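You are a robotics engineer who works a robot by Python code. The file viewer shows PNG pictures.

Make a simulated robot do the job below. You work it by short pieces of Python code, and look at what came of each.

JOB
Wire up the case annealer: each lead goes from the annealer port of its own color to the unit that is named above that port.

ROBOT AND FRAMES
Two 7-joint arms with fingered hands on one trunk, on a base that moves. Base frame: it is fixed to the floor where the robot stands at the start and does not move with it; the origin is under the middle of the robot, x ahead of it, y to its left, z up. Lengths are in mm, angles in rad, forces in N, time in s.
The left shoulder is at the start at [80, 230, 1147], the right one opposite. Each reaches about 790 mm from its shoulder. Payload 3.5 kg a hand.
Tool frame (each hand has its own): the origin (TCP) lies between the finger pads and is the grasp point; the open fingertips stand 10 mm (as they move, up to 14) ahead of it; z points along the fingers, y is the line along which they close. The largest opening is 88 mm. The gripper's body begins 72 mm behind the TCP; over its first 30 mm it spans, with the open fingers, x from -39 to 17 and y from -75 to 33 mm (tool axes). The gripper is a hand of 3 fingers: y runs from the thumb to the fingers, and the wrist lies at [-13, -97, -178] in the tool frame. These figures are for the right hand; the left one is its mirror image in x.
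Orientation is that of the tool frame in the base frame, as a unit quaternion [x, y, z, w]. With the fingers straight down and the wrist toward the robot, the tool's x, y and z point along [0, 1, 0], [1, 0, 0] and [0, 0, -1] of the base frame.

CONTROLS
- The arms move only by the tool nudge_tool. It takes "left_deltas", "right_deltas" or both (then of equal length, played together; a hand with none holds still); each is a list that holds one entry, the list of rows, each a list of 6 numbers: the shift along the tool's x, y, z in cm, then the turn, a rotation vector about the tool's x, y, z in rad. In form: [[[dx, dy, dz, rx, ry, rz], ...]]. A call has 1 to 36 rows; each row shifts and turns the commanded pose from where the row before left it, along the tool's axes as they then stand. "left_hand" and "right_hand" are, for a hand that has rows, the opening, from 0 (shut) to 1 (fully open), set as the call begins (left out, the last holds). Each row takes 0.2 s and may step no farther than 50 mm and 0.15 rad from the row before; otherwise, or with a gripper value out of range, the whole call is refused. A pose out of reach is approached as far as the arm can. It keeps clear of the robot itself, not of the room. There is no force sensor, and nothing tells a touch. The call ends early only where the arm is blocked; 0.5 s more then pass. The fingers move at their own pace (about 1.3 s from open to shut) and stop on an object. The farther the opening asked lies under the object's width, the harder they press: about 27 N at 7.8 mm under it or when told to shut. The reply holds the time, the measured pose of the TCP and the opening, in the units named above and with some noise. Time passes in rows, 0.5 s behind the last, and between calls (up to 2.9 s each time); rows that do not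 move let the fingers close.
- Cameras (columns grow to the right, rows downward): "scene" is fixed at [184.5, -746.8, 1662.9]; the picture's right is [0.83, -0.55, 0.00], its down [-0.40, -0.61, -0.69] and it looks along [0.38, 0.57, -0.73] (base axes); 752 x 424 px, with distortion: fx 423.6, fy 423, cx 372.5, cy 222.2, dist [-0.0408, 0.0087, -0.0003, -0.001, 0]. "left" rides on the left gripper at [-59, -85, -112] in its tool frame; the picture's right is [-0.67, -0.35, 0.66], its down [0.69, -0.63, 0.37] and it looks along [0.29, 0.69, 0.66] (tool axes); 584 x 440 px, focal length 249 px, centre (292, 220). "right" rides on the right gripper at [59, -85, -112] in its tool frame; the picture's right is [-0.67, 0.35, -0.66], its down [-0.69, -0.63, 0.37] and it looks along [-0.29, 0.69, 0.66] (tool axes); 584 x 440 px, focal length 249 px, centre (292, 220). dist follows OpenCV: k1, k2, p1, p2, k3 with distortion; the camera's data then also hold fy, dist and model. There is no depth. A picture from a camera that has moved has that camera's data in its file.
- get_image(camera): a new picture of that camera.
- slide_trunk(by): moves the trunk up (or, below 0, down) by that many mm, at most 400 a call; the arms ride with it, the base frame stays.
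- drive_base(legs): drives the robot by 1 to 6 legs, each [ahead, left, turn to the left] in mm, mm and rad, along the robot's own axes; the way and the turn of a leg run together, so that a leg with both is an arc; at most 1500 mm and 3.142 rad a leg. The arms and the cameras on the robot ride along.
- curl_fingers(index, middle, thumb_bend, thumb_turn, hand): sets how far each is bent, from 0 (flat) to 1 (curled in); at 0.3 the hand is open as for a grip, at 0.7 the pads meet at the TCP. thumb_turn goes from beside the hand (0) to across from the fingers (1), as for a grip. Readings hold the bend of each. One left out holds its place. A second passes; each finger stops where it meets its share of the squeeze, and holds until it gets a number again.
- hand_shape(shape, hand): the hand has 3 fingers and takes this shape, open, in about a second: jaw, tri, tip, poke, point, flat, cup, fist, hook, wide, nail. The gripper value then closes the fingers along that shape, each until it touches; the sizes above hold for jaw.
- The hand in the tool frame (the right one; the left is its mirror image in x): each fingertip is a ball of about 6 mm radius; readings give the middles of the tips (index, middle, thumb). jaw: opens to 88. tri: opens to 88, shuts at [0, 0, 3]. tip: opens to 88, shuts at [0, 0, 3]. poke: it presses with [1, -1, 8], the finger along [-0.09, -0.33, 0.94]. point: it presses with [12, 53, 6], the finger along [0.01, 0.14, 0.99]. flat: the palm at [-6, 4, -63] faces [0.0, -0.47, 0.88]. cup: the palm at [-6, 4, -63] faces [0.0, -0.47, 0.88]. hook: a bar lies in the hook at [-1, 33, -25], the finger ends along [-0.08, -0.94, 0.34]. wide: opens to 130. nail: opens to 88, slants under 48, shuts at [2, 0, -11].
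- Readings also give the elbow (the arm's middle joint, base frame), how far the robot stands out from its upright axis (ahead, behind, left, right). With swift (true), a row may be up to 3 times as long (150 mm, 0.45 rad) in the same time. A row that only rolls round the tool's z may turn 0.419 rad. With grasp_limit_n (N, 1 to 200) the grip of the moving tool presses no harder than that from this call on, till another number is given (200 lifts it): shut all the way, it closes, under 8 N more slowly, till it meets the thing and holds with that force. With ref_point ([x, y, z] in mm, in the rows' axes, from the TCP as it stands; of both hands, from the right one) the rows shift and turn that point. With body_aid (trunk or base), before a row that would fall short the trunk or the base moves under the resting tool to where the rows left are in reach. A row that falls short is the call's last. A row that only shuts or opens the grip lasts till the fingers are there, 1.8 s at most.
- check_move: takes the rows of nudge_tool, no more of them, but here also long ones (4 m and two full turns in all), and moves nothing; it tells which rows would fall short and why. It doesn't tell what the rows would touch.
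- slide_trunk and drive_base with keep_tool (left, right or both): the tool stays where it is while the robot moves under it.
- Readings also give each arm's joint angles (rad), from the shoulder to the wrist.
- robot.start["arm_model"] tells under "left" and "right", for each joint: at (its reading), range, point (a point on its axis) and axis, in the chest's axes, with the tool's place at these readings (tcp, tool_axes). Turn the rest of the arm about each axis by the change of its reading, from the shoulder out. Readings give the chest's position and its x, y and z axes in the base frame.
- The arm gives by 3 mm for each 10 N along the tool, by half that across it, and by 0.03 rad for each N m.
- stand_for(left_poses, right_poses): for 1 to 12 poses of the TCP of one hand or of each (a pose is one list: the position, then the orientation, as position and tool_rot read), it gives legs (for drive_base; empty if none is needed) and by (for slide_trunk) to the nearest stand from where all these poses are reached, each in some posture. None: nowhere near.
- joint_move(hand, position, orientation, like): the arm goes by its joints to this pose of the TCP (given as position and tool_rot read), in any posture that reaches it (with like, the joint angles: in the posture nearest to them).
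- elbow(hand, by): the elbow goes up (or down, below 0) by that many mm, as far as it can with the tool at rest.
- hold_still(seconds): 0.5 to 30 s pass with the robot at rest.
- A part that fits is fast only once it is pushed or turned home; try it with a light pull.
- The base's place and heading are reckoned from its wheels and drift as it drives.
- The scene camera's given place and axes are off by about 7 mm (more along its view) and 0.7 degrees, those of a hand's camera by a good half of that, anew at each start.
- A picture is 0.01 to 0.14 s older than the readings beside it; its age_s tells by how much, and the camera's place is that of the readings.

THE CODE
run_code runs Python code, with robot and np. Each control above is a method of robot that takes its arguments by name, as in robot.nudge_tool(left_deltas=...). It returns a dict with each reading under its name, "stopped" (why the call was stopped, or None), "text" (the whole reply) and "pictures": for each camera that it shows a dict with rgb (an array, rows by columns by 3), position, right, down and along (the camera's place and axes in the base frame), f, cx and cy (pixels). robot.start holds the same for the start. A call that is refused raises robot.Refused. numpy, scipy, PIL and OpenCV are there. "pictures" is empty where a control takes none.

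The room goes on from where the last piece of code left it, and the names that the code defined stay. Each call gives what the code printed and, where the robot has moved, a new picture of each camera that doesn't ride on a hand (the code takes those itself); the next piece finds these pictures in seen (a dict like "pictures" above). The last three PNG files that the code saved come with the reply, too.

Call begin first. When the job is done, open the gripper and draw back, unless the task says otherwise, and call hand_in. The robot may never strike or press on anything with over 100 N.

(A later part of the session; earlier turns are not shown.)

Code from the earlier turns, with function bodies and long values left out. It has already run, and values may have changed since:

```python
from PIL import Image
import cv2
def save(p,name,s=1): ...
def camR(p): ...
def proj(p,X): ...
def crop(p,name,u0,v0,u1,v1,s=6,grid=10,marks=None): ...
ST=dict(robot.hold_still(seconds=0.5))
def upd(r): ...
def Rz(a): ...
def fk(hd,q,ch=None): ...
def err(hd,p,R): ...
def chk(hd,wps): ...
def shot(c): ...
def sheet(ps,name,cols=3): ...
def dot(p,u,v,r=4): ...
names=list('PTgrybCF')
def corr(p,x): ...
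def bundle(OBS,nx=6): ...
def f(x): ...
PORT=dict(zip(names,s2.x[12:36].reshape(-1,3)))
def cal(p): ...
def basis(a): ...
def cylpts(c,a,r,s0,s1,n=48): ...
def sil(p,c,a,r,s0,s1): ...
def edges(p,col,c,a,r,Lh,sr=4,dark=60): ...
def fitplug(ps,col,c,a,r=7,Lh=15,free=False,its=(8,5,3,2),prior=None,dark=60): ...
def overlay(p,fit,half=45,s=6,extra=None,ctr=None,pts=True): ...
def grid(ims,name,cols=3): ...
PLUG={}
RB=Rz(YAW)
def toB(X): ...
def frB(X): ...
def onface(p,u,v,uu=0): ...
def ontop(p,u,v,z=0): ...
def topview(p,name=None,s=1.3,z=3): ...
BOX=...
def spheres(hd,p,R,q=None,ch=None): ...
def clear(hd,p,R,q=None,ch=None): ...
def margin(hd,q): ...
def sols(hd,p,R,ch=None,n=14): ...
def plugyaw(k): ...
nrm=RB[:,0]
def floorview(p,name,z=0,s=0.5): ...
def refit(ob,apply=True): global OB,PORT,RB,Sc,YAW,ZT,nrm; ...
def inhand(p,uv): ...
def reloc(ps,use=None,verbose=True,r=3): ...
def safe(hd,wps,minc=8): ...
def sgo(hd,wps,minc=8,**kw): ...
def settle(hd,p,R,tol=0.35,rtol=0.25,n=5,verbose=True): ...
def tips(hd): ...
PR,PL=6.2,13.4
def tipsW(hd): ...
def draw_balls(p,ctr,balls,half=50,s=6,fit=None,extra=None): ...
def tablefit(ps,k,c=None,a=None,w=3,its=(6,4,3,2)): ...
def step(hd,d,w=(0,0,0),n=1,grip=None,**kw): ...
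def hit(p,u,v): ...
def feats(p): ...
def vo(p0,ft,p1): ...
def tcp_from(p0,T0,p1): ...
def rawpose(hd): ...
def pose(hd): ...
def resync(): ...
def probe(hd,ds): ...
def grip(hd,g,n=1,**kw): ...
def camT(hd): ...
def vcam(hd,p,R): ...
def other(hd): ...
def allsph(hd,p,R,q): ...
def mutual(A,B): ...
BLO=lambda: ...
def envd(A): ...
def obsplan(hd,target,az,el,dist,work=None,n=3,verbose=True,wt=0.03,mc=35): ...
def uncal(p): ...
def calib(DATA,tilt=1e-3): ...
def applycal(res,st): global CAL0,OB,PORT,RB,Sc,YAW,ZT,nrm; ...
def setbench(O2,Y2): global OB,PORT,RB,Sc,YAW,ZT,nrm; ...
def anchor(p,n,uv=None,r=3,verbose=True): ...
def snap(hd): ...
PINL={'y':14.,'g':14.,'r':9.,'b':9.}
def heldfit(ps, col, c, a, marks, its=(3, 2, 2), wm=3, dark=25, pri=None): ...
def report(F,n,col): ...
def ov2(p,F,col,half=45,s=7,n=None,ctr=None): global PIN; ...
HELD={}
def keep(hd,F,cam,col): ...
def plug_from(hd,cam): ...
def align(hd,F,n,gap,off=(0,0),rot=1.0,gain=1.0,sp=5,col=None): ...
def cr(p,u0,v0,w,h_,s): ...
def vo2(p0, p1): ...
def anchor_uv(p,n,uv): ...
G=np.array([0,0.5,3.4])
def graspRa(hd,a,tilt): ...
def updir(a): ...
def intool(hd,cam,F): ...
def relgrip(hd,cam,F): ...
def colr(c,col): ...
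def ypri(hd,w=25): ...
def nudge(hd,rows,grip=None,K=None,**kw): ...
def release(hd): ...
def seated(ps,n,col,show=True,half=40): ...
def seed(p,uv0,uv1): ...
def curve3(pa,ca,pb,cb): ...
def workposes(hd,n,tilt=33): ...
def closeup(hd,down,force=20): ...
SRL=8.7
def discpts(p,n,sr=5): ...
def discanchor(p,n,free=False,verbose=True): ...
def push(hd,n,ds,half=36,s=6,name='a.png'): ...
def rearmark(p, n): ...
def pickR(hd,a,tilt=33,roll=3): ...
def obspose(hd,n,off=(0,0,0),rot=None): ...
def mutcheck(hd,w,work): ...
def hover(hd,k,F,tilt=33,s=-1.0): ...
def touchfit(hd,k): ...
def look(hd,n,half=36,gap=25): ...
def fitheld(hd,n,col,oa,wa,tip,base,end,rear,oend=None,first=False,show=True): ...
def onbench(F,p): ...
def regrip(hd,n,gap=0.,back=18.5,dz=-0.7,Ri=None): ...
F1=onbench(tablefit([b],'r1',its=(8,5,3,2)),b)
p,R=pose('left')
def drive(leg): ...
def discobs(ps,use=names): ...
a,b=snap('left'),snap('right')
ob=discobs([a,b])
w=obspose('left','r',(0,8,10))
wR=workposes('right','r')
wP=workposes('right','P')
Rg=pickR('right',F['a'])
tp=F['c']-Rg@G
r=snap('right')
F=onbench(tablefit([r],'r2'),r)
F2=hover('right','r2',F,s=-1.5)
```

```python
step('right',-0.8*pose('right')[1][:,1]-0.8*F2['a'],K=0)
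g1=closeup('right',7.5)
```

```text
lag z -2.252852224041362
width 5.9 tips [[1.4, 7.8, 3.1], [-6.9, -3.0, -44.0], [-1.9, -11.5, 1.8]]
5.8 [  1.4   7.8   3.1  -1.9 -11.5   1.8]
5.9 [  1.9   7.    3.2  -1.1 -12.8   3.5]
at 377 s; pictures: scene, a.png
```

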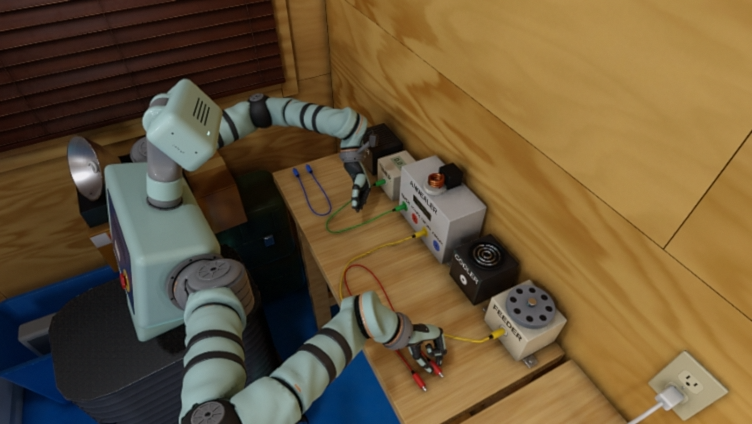

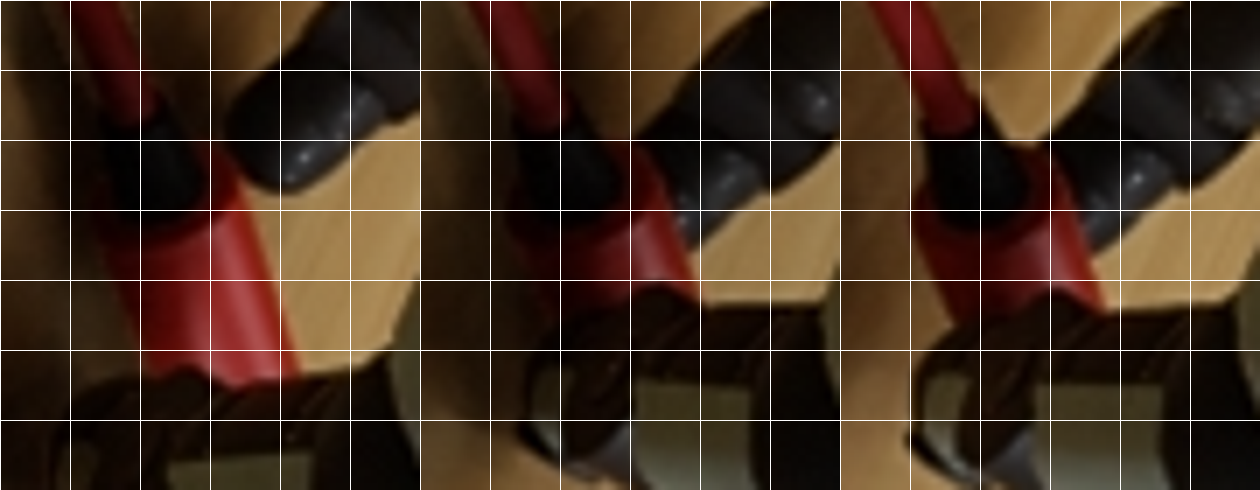

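```python
def yawR(hd,d):return pickR(hd,Rz(d)@nrm)
def scn():return cr(shot('scene'),260,140,280,270,2)
def held(hd):
    t=tips(hd);d=np.linalg.norm(t[0]-t[2]);return d>16
Ri=pickR('right',nrm);HELD.pop('right',None);SS=[]
for w in[(frB([-140,-290,80]),yawR('right',-70)),(frB([-105,-170,95]),yawR('right',-30)),(frB([-75,-50,85]),yawR('right',-8)),[(frB([-52,25,72]),Ri),(PORT['r']-47*nrm-Ri@G,Ri)]]:
    sgo('right',w,step=16,rstep=0.07);SS.append(scn());print(tips('right')[[0,2]].ravel());assert held('right')
grid(SS,'c.png',2)
oa,wa=look('right','r')
```

```text
right at [ 502.06 -485.23  941.17] err [-0.96 -0.35 -0.49] [0.21 0.12 0.18] q [1.881, 2.372, -1.487, 2.335, 1.475, -1.08, 0.504]
   clear (np.float64(95.2), 'idx', 'table') elbow [-539. -351.  237.]
[  1.9   7.    3.2  -1.1 -12.8   3.5]
right at [ 550.21 -369.19  955.33] err [-0.59 -1.19  0.35] [0.02 0.12 0.01] q [1.981, 2.206, -1.487, 2.278, 1.932, -0.834, -0.314]
   clear (np.float64(96.7), 'mid', 'C') elbow [-489. -356.  233.]
[  0.7   7.1   4.1  -1.2 -12.1   2.7]
right at [ 593.67 -254.96  945.81] err [-0.49  0.35 -0.13] [-0.24 -0.09  0.  ] q [1.963, 1.876, -1.463, 2.19, 2.063, -0.747, -0.562]
   clear (np.float64(71.2), 'mid', 'A') elbow [-388. -341.  245.]
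[  0.7   7.1   4.1  -1.2 -12.1   2.7]
right at [ 628.29 -183.84  902.78] err [-0.62  0.09  0.72] [-0.01 -0.07 -0.04] q [1.981, 1.604, -1.593, 2.107, 1.899, -0.593, -0.562]
   clear (np.float64(47.9), 'mid', 'A') elbow [-315. -304.  243.]
[  0.7   7.1   4.1  -1.4 -10.4   3.4]
4.7 [  0.7   7.1   4.1  -1.4 -10.4   3.4]
disc left r 90 res 0.09 shift [-1.57 -1.72  0.83] hole px [388.17  42.92] r 13.78
disc right r 52 res 0.06 shift [-0.24  0.25 -0.24] hole px [291.65 307.68] r 13.78
at 386 s; pictures: scene, c.png, a.png, b.png
```

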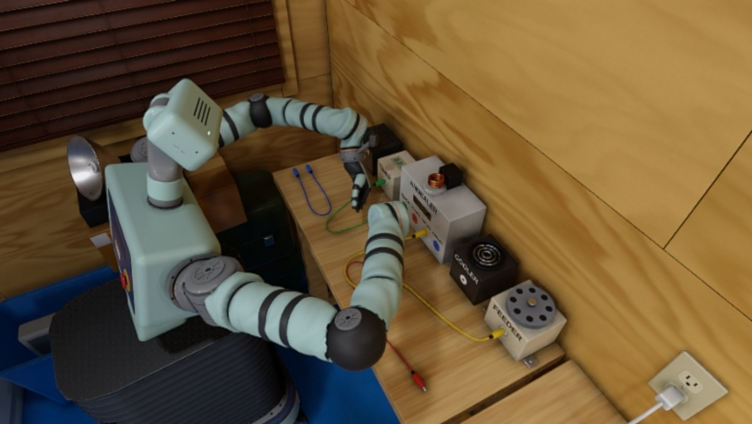

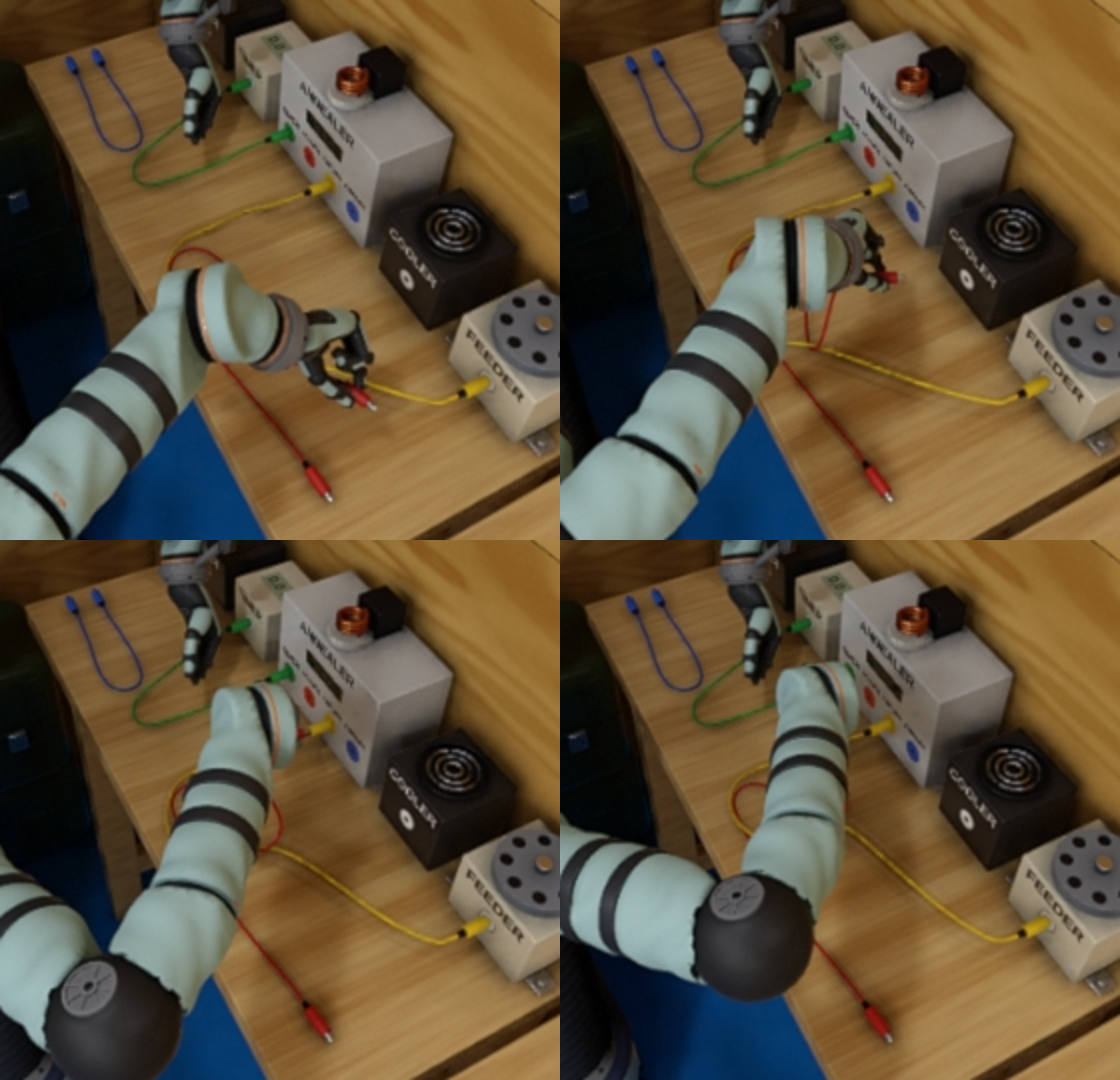

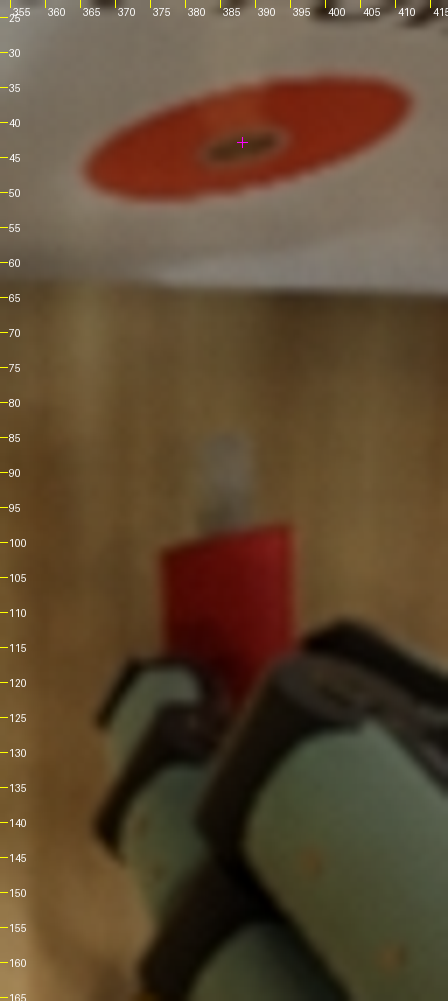

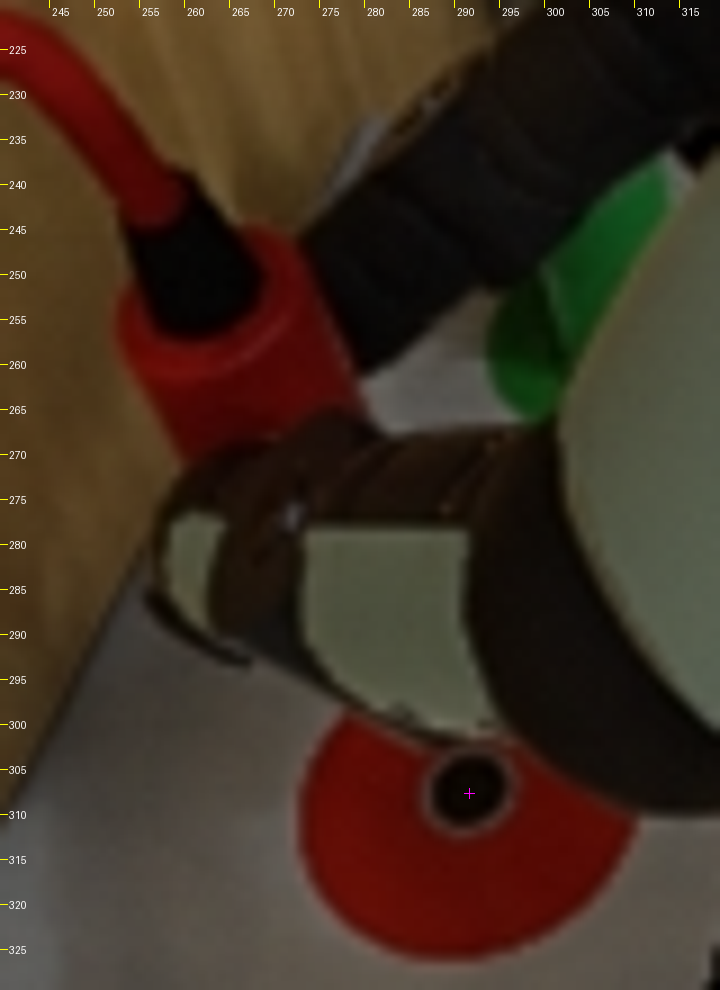

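```python
PINL['r']=PINL['b']=9.5
Fn=fitheld('right','r','r',oa,wa,(385.7,84.5),(385.9,99.7),(257.3,242),(262.8,253))
align('right',Fn,'r',3.5)
oa,wa=look('right','r',gap=0)
```

```text
marks only [-46.29  22.02  36.79] [1.   0.08 0.02] | fit [-46.19  21.97  36.81] [1.   0.09 0.01] [53, 34] 0.14 mark res [-0.4 -0.1 -0.1 -0.1  0.7  0.7  0.1 -0. ]
tip rel hole [-23.38  -1.02  -2.99] yaw 5.0 pitch 0.5
plug in tool [-0.17 -2.28  5.17] [-0.84  0.09  0.54]
plug in tool [-0.17 -2.28  5.17] [-0.84  0.09  0.54] | pinch rel plug: along -0.6 side 0.7 above 1.3 each [0.4 2.2]
move [20.05  3.2   3.2 ] turn [-0.    0.49 -5.03]
4.8 [  0.7   7.1   4.1  -1.4 -10.4   3.4]
disc left r 18 res 0.05 shift [-1.45 -1.71  0.86] hole px [388.12  43.07] r 13.78
disc right r 35 res 0.07 shift [-0.73  0.62 -0.83] hole px [281.   292.28] r 13.78
tip rel hole [-3.89  0.78  0.05] yaw 0.4 pitch -0.2
predicted in observer: tip [386.97  49.95] base [386.63  66.53] end [385.44 123.98] | own: end [257.96 242.72] rear [262.93 252.98]
at 388 s; pictures: scene, c.png, a.png, b.png
```

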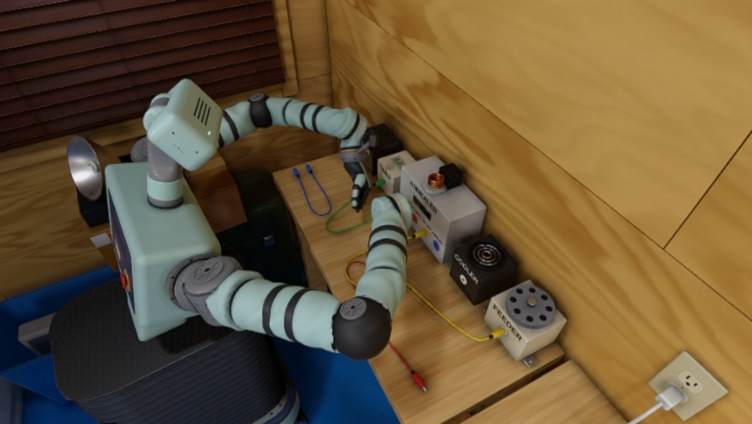

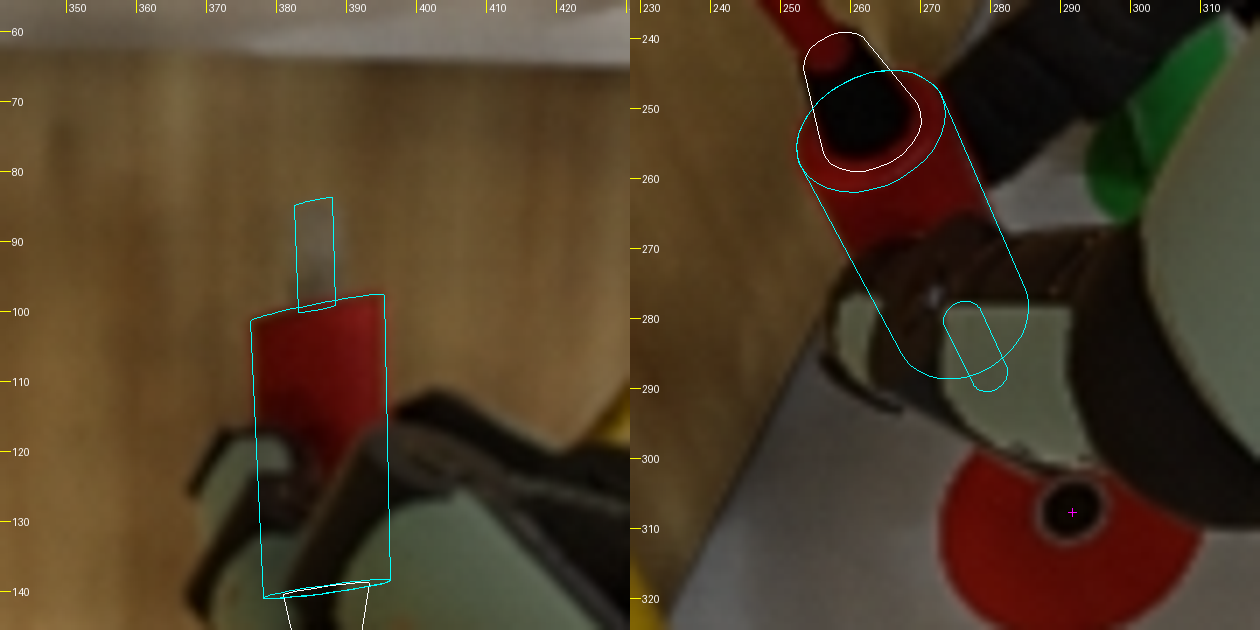

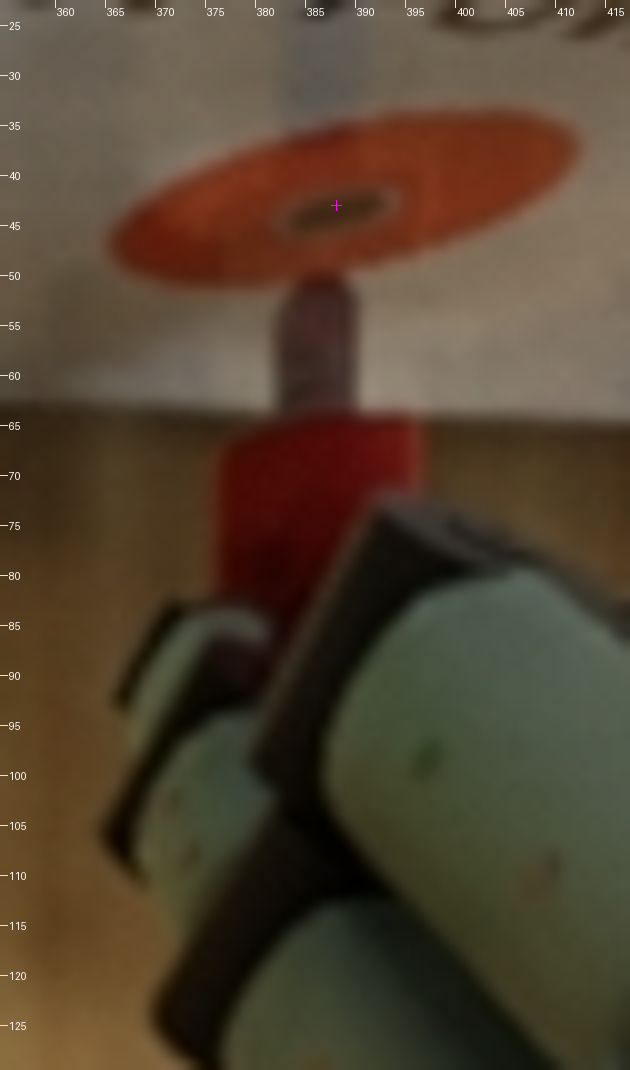

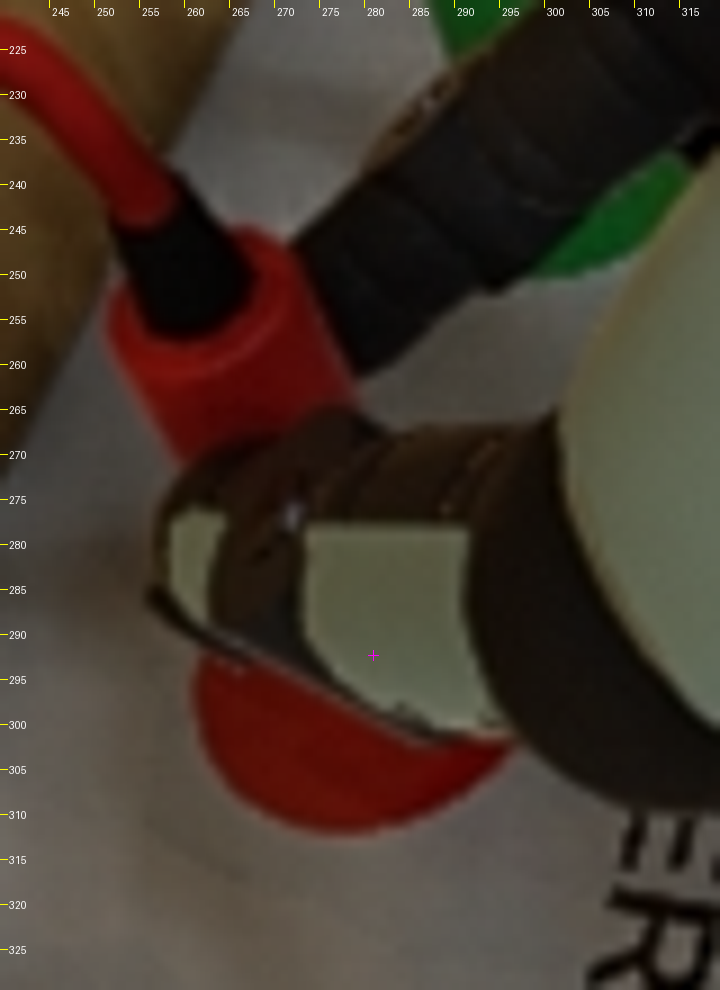

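```python
Fn=fitheld('right','r','r',oa,wa,(386.4,49.8),(386.2,65.3),(256.6,242.7),(261.9,253),show=False)
align('right',Fn,'r',2,rot=0.7)
o1,w1=push('right','r',[0,2.5,2.5,2.5])
```

```text
marks only [-26.16  25.69  39.16] [ 1.   -0.01  0.  ] | fit [-26.79  25.74  39.86] [1.   0.02 0.02] [41, 34] 0.18 mark res [ 0.3 -0.   0.1  1.2 -0.   0.1  0.1 -0. ]
tip rel hole [-3.89  1.2   0.28] yaw 1.1 pitch 1.0
plug in tool [-0.02 -2.16  5.42] [-0.85  0.1   0.52]
plug in tool [-0.02 -2.16  5.42] [-0.85  0.1   0.52] | pinch rel plug: along -0.5 side 0.6 above 1.6 each [0.7 2.4]
move [ 1.98 -0.85  0.03] turn [-0.    0.73 -0.79]
cmd 0 read [0. 0. 0.] lag [ 1.06 -0.24  0.13] w 0.0
cmd 2.5 read [1.99 1.04 0.3 ] lag [ 1.56 -1.28 -0.17] w 0.0
cmd 5.0 read [ 5.28 -0.4   0.4 ] lag [ 0.78  0.16 -0.27] w 0.0
cmd 7.5 read [ 7.8  -0.41  1.2 ] lag [ 0.76  0.17 -1.07] w 0.0
at 393 s; pictures: scene, a.png
```

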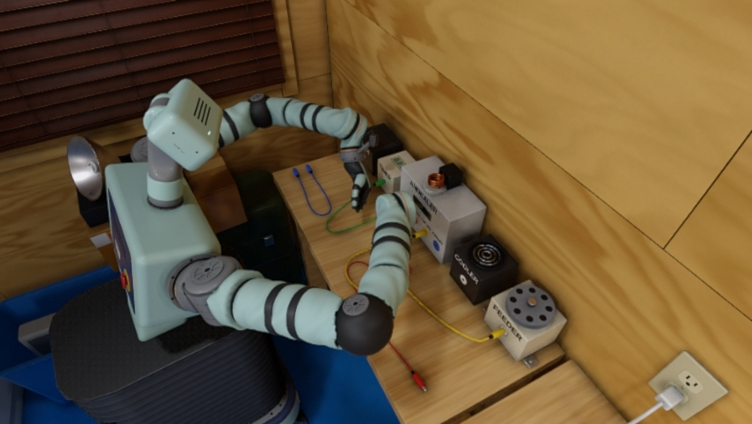

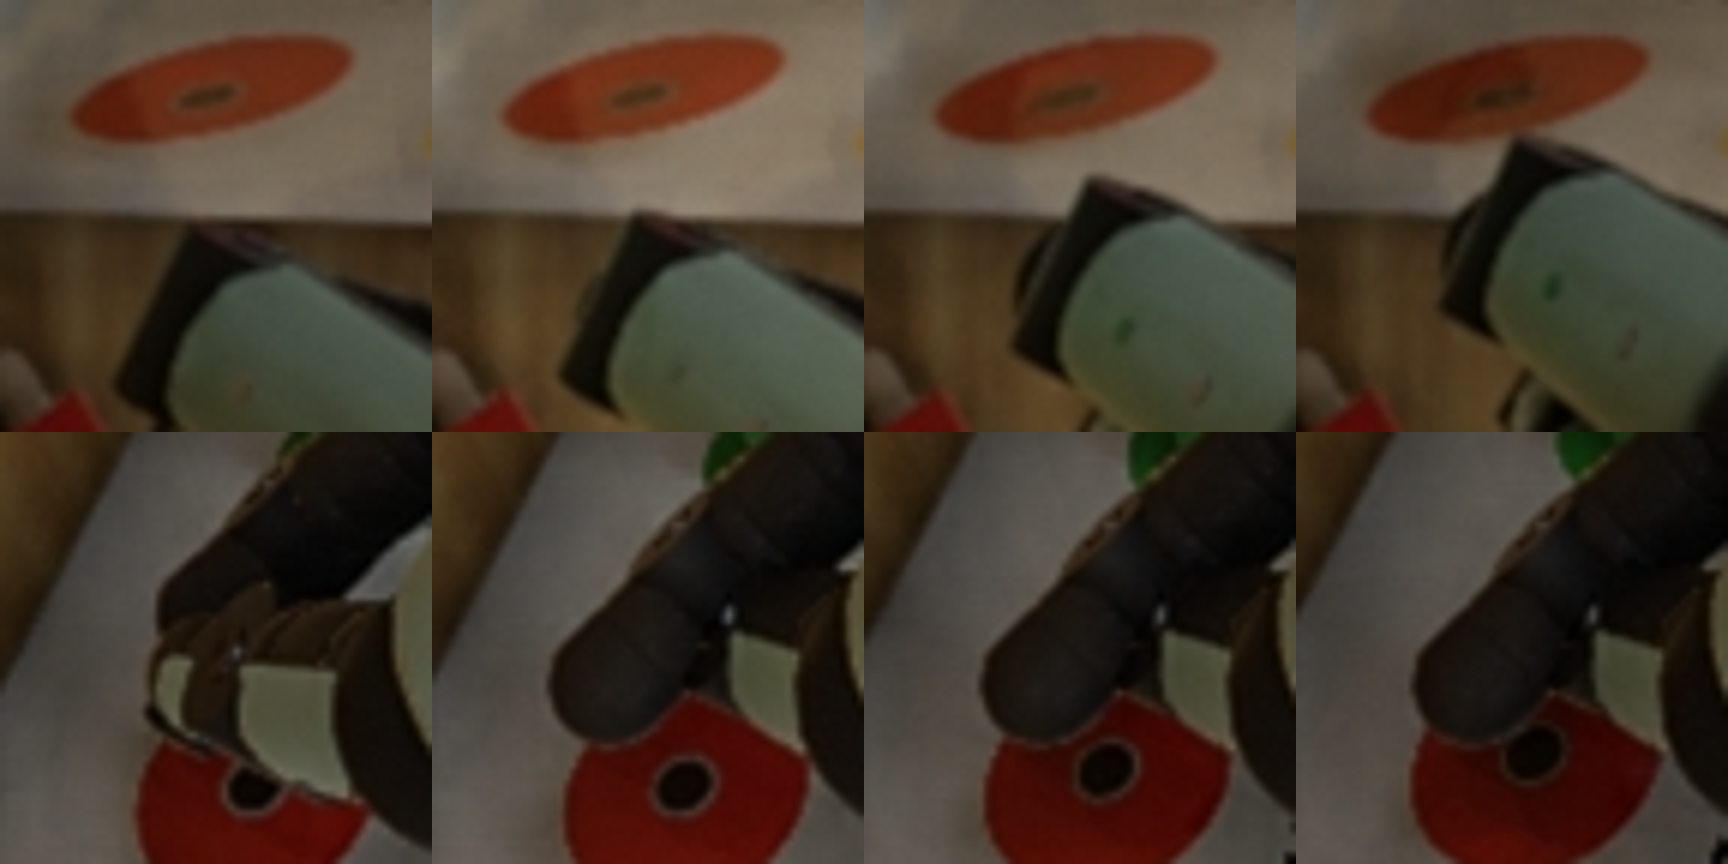

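```python
HELD.pop('right',None)
step('right',RB@[-25,0,40],n=4,K=0.8);grip('right',24/88,n=3)
a,b=snap('left'),snap('right')
save(a,'a.png',2);save(b,'b.png',2)
```

```text
width 23.6 tips [[-0.2, 17.4, 2.7], [-7.8, -2.7, -40.3], [-0.7, -19.4, 2.4]]
at 396 s; pictures: scene, a.png, b.png
```

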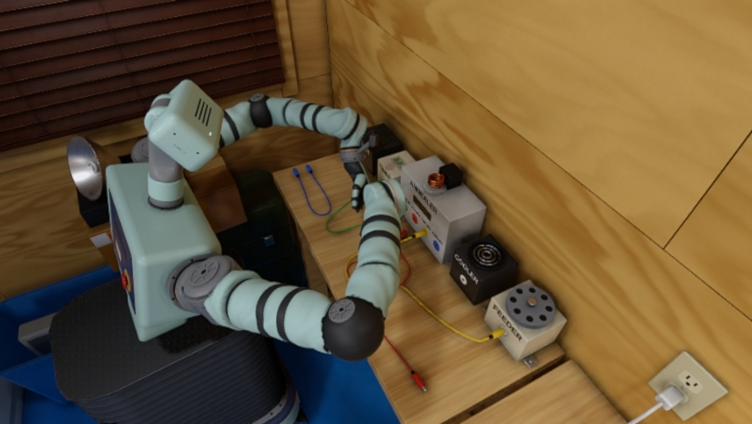

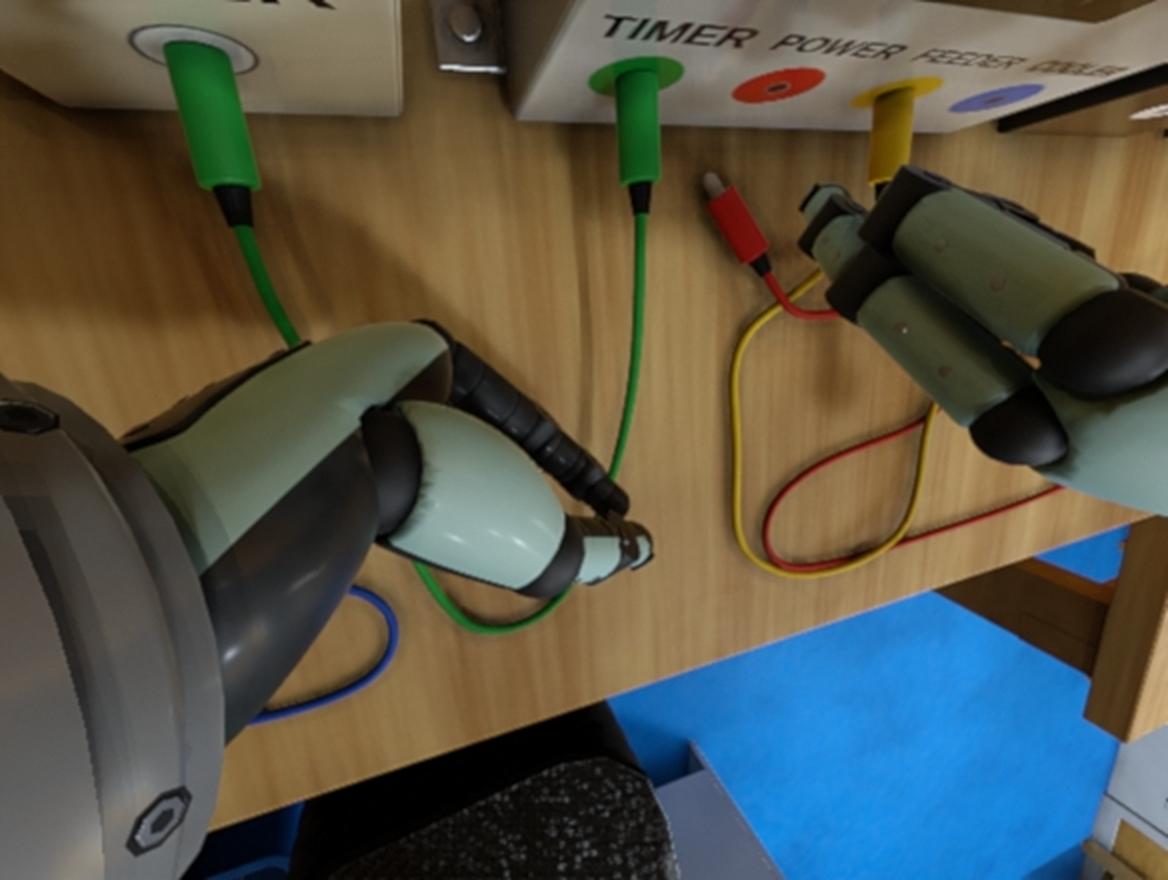

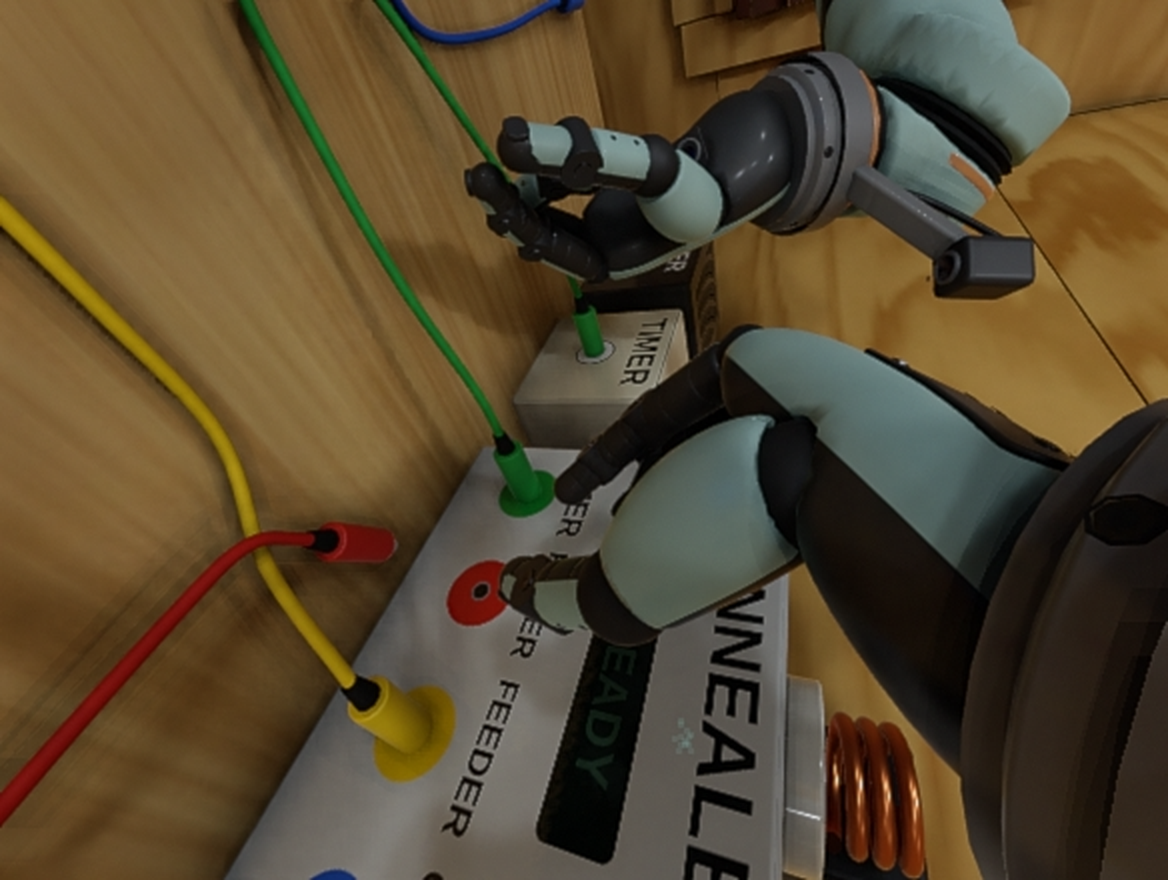

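```python
import inspect
names=[k for k,v in globals().items() if callable(v) and getattr(v,'__module__',None) in ('__main__',None) or (inspect.isfunction(v))]
print(G,BOX)
a,b=snap('left'),snap('right')
grid([a['rgb'],b['rgb']],'a.png',2)
crop(a,'b.png',300,50,440,190,7,10)
crop(b,'c.png',120,200,260,340,7,10)
```

```text
[0.  0.5 3.4] {'table': ([-258, -1400, -60], [115, 410, 0]), 'P': ([0, 260, 0], [100, 380, 82]), 'T': ([0, 140, 0], [100, 230, 82]), 'A': ([0, -105, 0], [100, 105, 150]), 'coil': ([8, -32, 0], [100, 32, 200]), 'C': ([0, -235, 0], [100, -135, 102]), 'F': ([0, -380, 0], [100, -270, 105]), 'wall': ([110, -2000, -900], [300, 2000, 2000]), 'table2': ([-530, -1400, -900], [115, -415, 3]), 'dev': ([-280, -1000, 0], [115, -660, 230]), 'obj': ([-530, -620, 0], [-360, -495, 50]), 'lwall': ([-1500, 770, -900], [300, 1200, 2000])}
at 396 s; pictures: a.png, b.png, c.png
```

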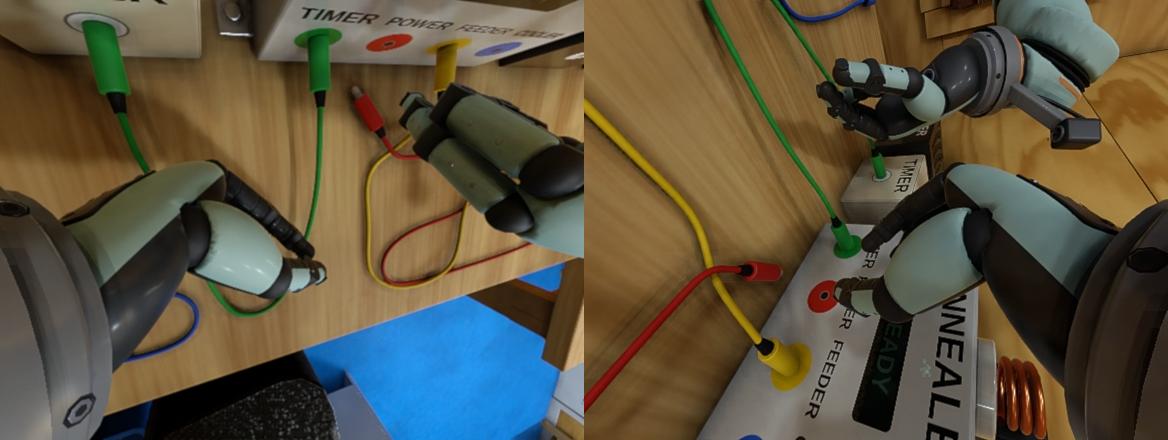

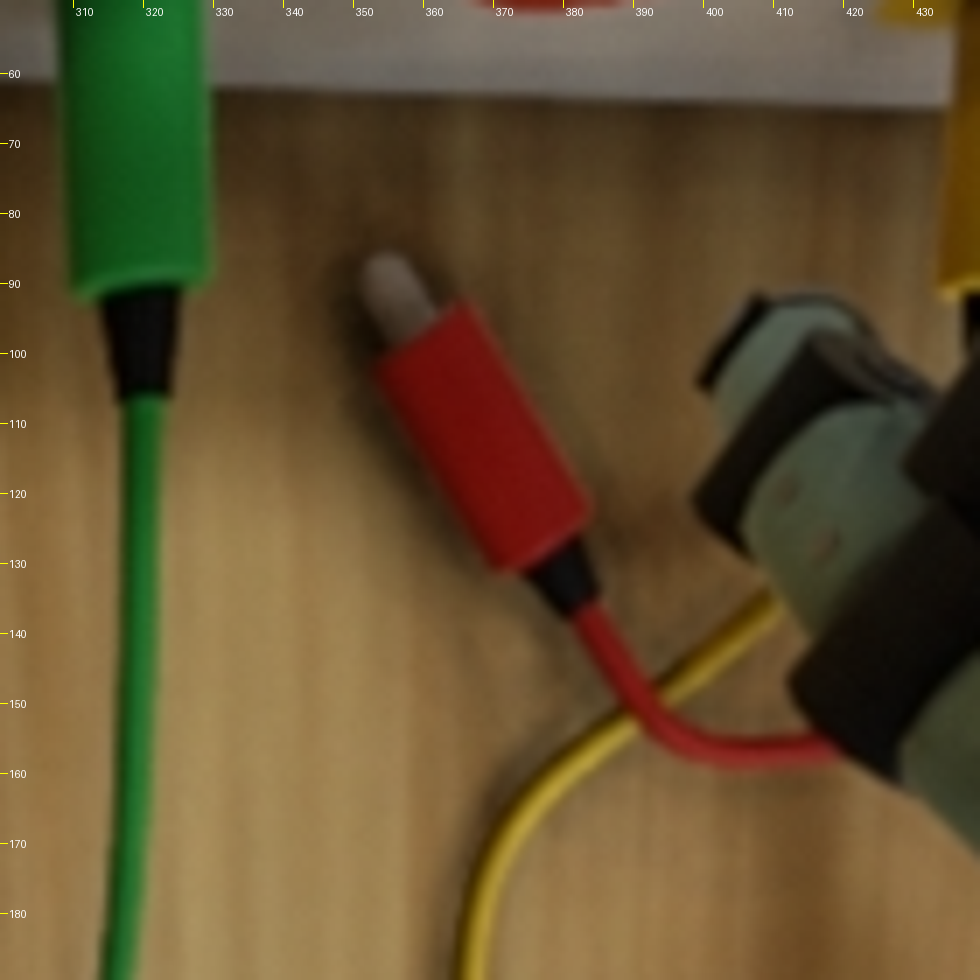

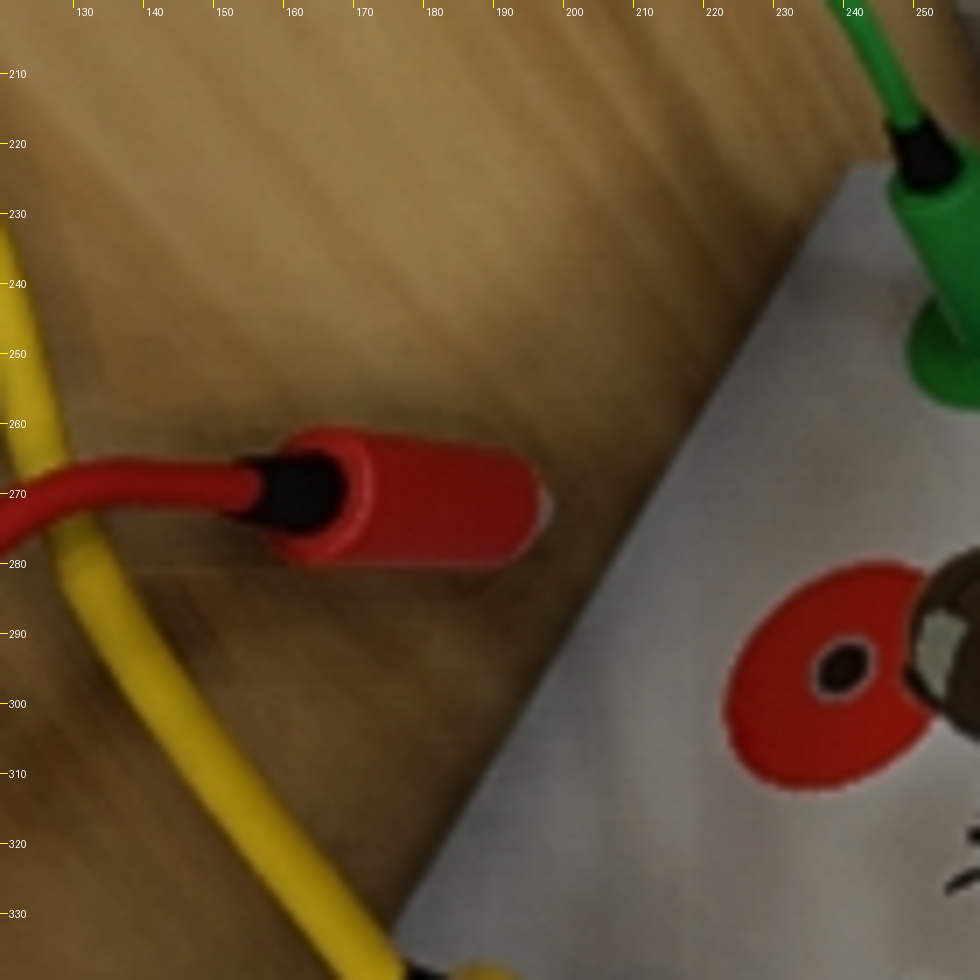

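```python
HELD.pop('right',None)
a2,b2=discanchor(a,'r'),discanchor(b,'r')
c0,a0=seed(a2,(377,126),(360,97.5))
m=[(0,PL+PINL['r'],353.8,86),(0,PL,360,97.5),(0,-PL-SRL,382.5,136.5),(1,-PL,165,270.5),(1,-PL-SRL,156,269)]
F=heldfit([a2,b2],'r',c0,a0,m)
print(np.degrees(np.arctan2(*(F['a']@RB)[[1,0]])),np.degrees(np.arcsin(F['a'][2])))
grid([ov2(x,F,'r',45,7,None,F['c']) for x in(a2,b2)],'c.png',2)
topview(shot('scene'),'a.png')
print(ST.keys())
```

```text
disc left r 90 res 0.1 shift [-1.55 -1.76  0.86] hole px [388.06  42.92] r 13.78
disc right r 70 res 0.06 shift [-0.75 -0.65 -1.5 ] hole px [239.99 295.35] r 13.78
marks only [-37.17  16.92   9.15] [ 0.86  0.47 -0.2 ] | fit [-37.25  17.38   8.91] [ 0.85  0.51 -0.16] [91, 90] 0.15 mark res [-0.7  0.8 -0.6  0.  -0.6 -1.  -0.8 -0.4 -1.7  0.3]
30.9507311839394 -8.983412067847755
dict_keys(['stopped', 'text', 't', 'left_position', 'left_tool_rot', 'left_grip_width', 'left_shape', 'left_bend', 'left_fingertips', 'left_joint angles', 'left_elbow', 'right_position', 'right_tool_rot', 'right_grip_width', 'right_shape', 'right_bend', 'right_fingertips', 'right_joint angles', 'right_elbow', 'trunk travel left (down, up)', 'robot x, y, heading', 'stands out', 'chest position', 'chest axes', 'pictures', "right joints allow a turn about the tool's z of", "left joints allow a turn about the tool's z of", 'right hand out of reach, approached as far as the arm can'])
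at 396 s; pictures: c.png, a.png
```

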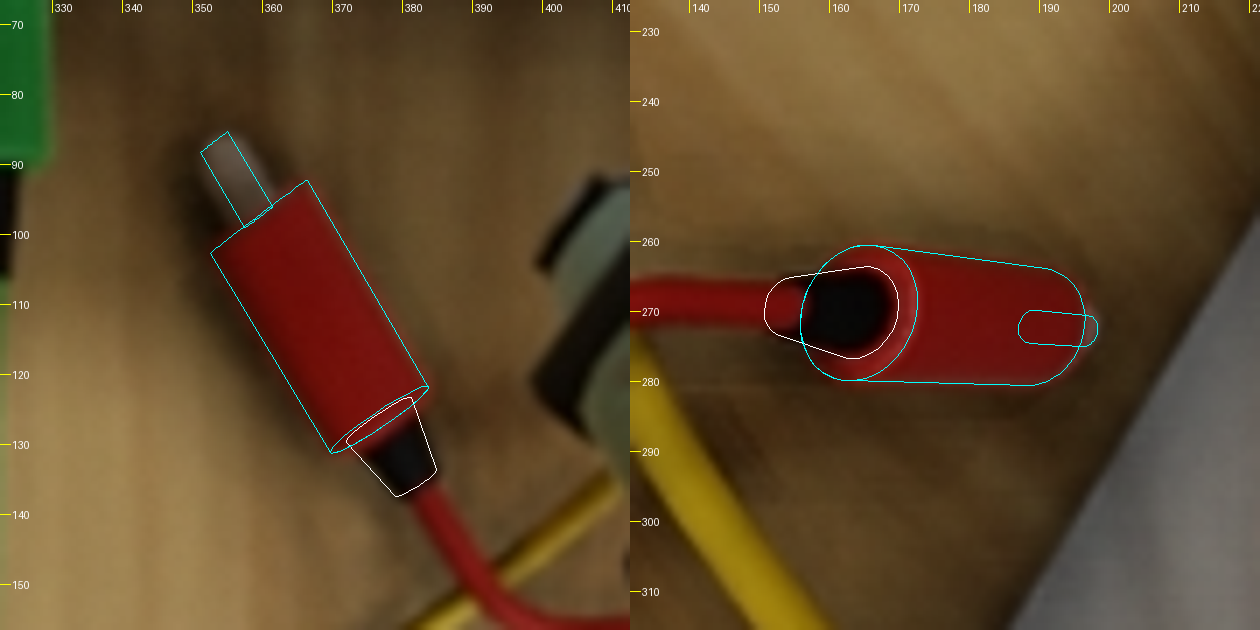

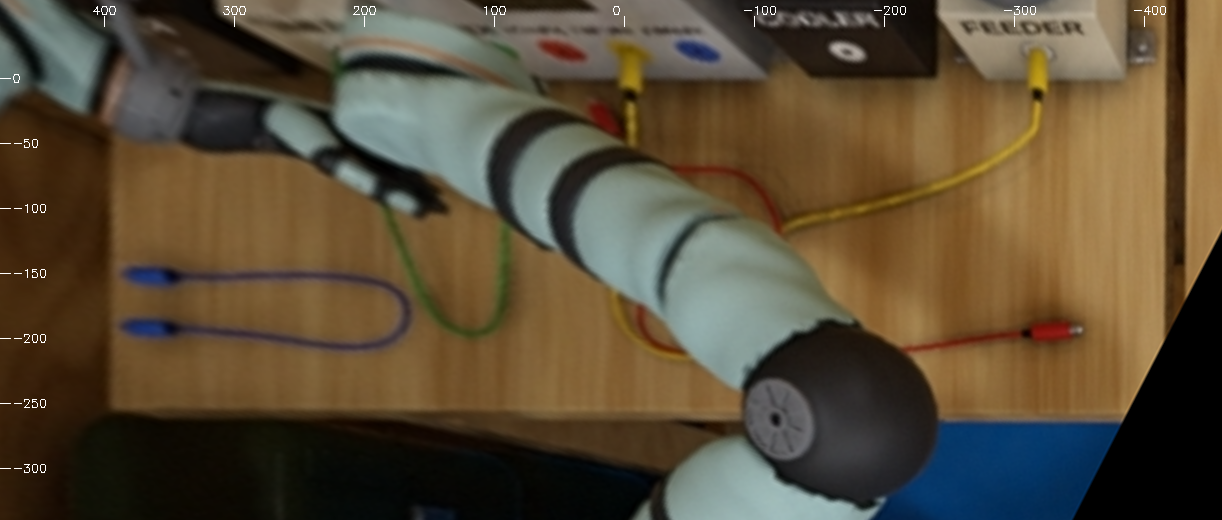

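```python
def profile(hd,p,name,x=0):
    t,C=camT(hd);Rt=camR(p).T@C.T;pt=p['position']-Rt@t
    ys=np.arange(-80,70,1/6);zs=np.arange(-110,20,1/6);Z,Y=np.meshgrid(zs,ys,indexing='ij')
    X=pt+np.stack([np.full(Y.size,x),Y.ravel(),Z.ravel()],1)@Rt.T;q=proj(p,X).astype(np.float32)
    im=cv2.remap(p['rgb'],q[:,0].reshape(Y.shape),q[:,1].reshape(Y.shape),cv2.INTER_CUBIC);im=np.clip(im*1.6,0,255).astype(np.uint8)
    for y in range(-80,70,10):cv2.line(im,((y+80)*6,0),((y+80)*6,779),(255,255,255),1);cv2.putText(im,str(y),((y+80)*6+2,12),0,.4,(255,255,0))
    for z in range(-110,20,10):cv2.line(im,(0,(z+110)*6),(899,(z+110)*6),(255,255,255),1);cv2.putText(im,str(z),(2,(z+110)*6-2),0,.4,(255,255,0))
    Image.fromarray(im).save(name)
profile('right',b,'a.png')
yb=[(183,342),(172,333),(150,308),(132,283),(124,255),(118,228),(100,205),(60,165),(10,112)]
ya=[(409,136),(400,143),(392,150),(378,159),(370,170),(367,185),(366,210)]
print(toB(curve3(a2,ya,b2,yb)).round(1))
crop(b,'b.png',0,80,300,420,3,20)
```

```text
[[ -58.   -12.7   22.3]
 [ -63.2   -9.1   16.4]
 [ -68.4   -4.3   12.7]
 [ -75.3    4.3    5.5]
 [ -84.3   11.     3.6]
 [ -97.4   13.7    3.2]
 [-120.6   14.3    3. ]]
at 396 s; pictures: a.png, b.png
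```

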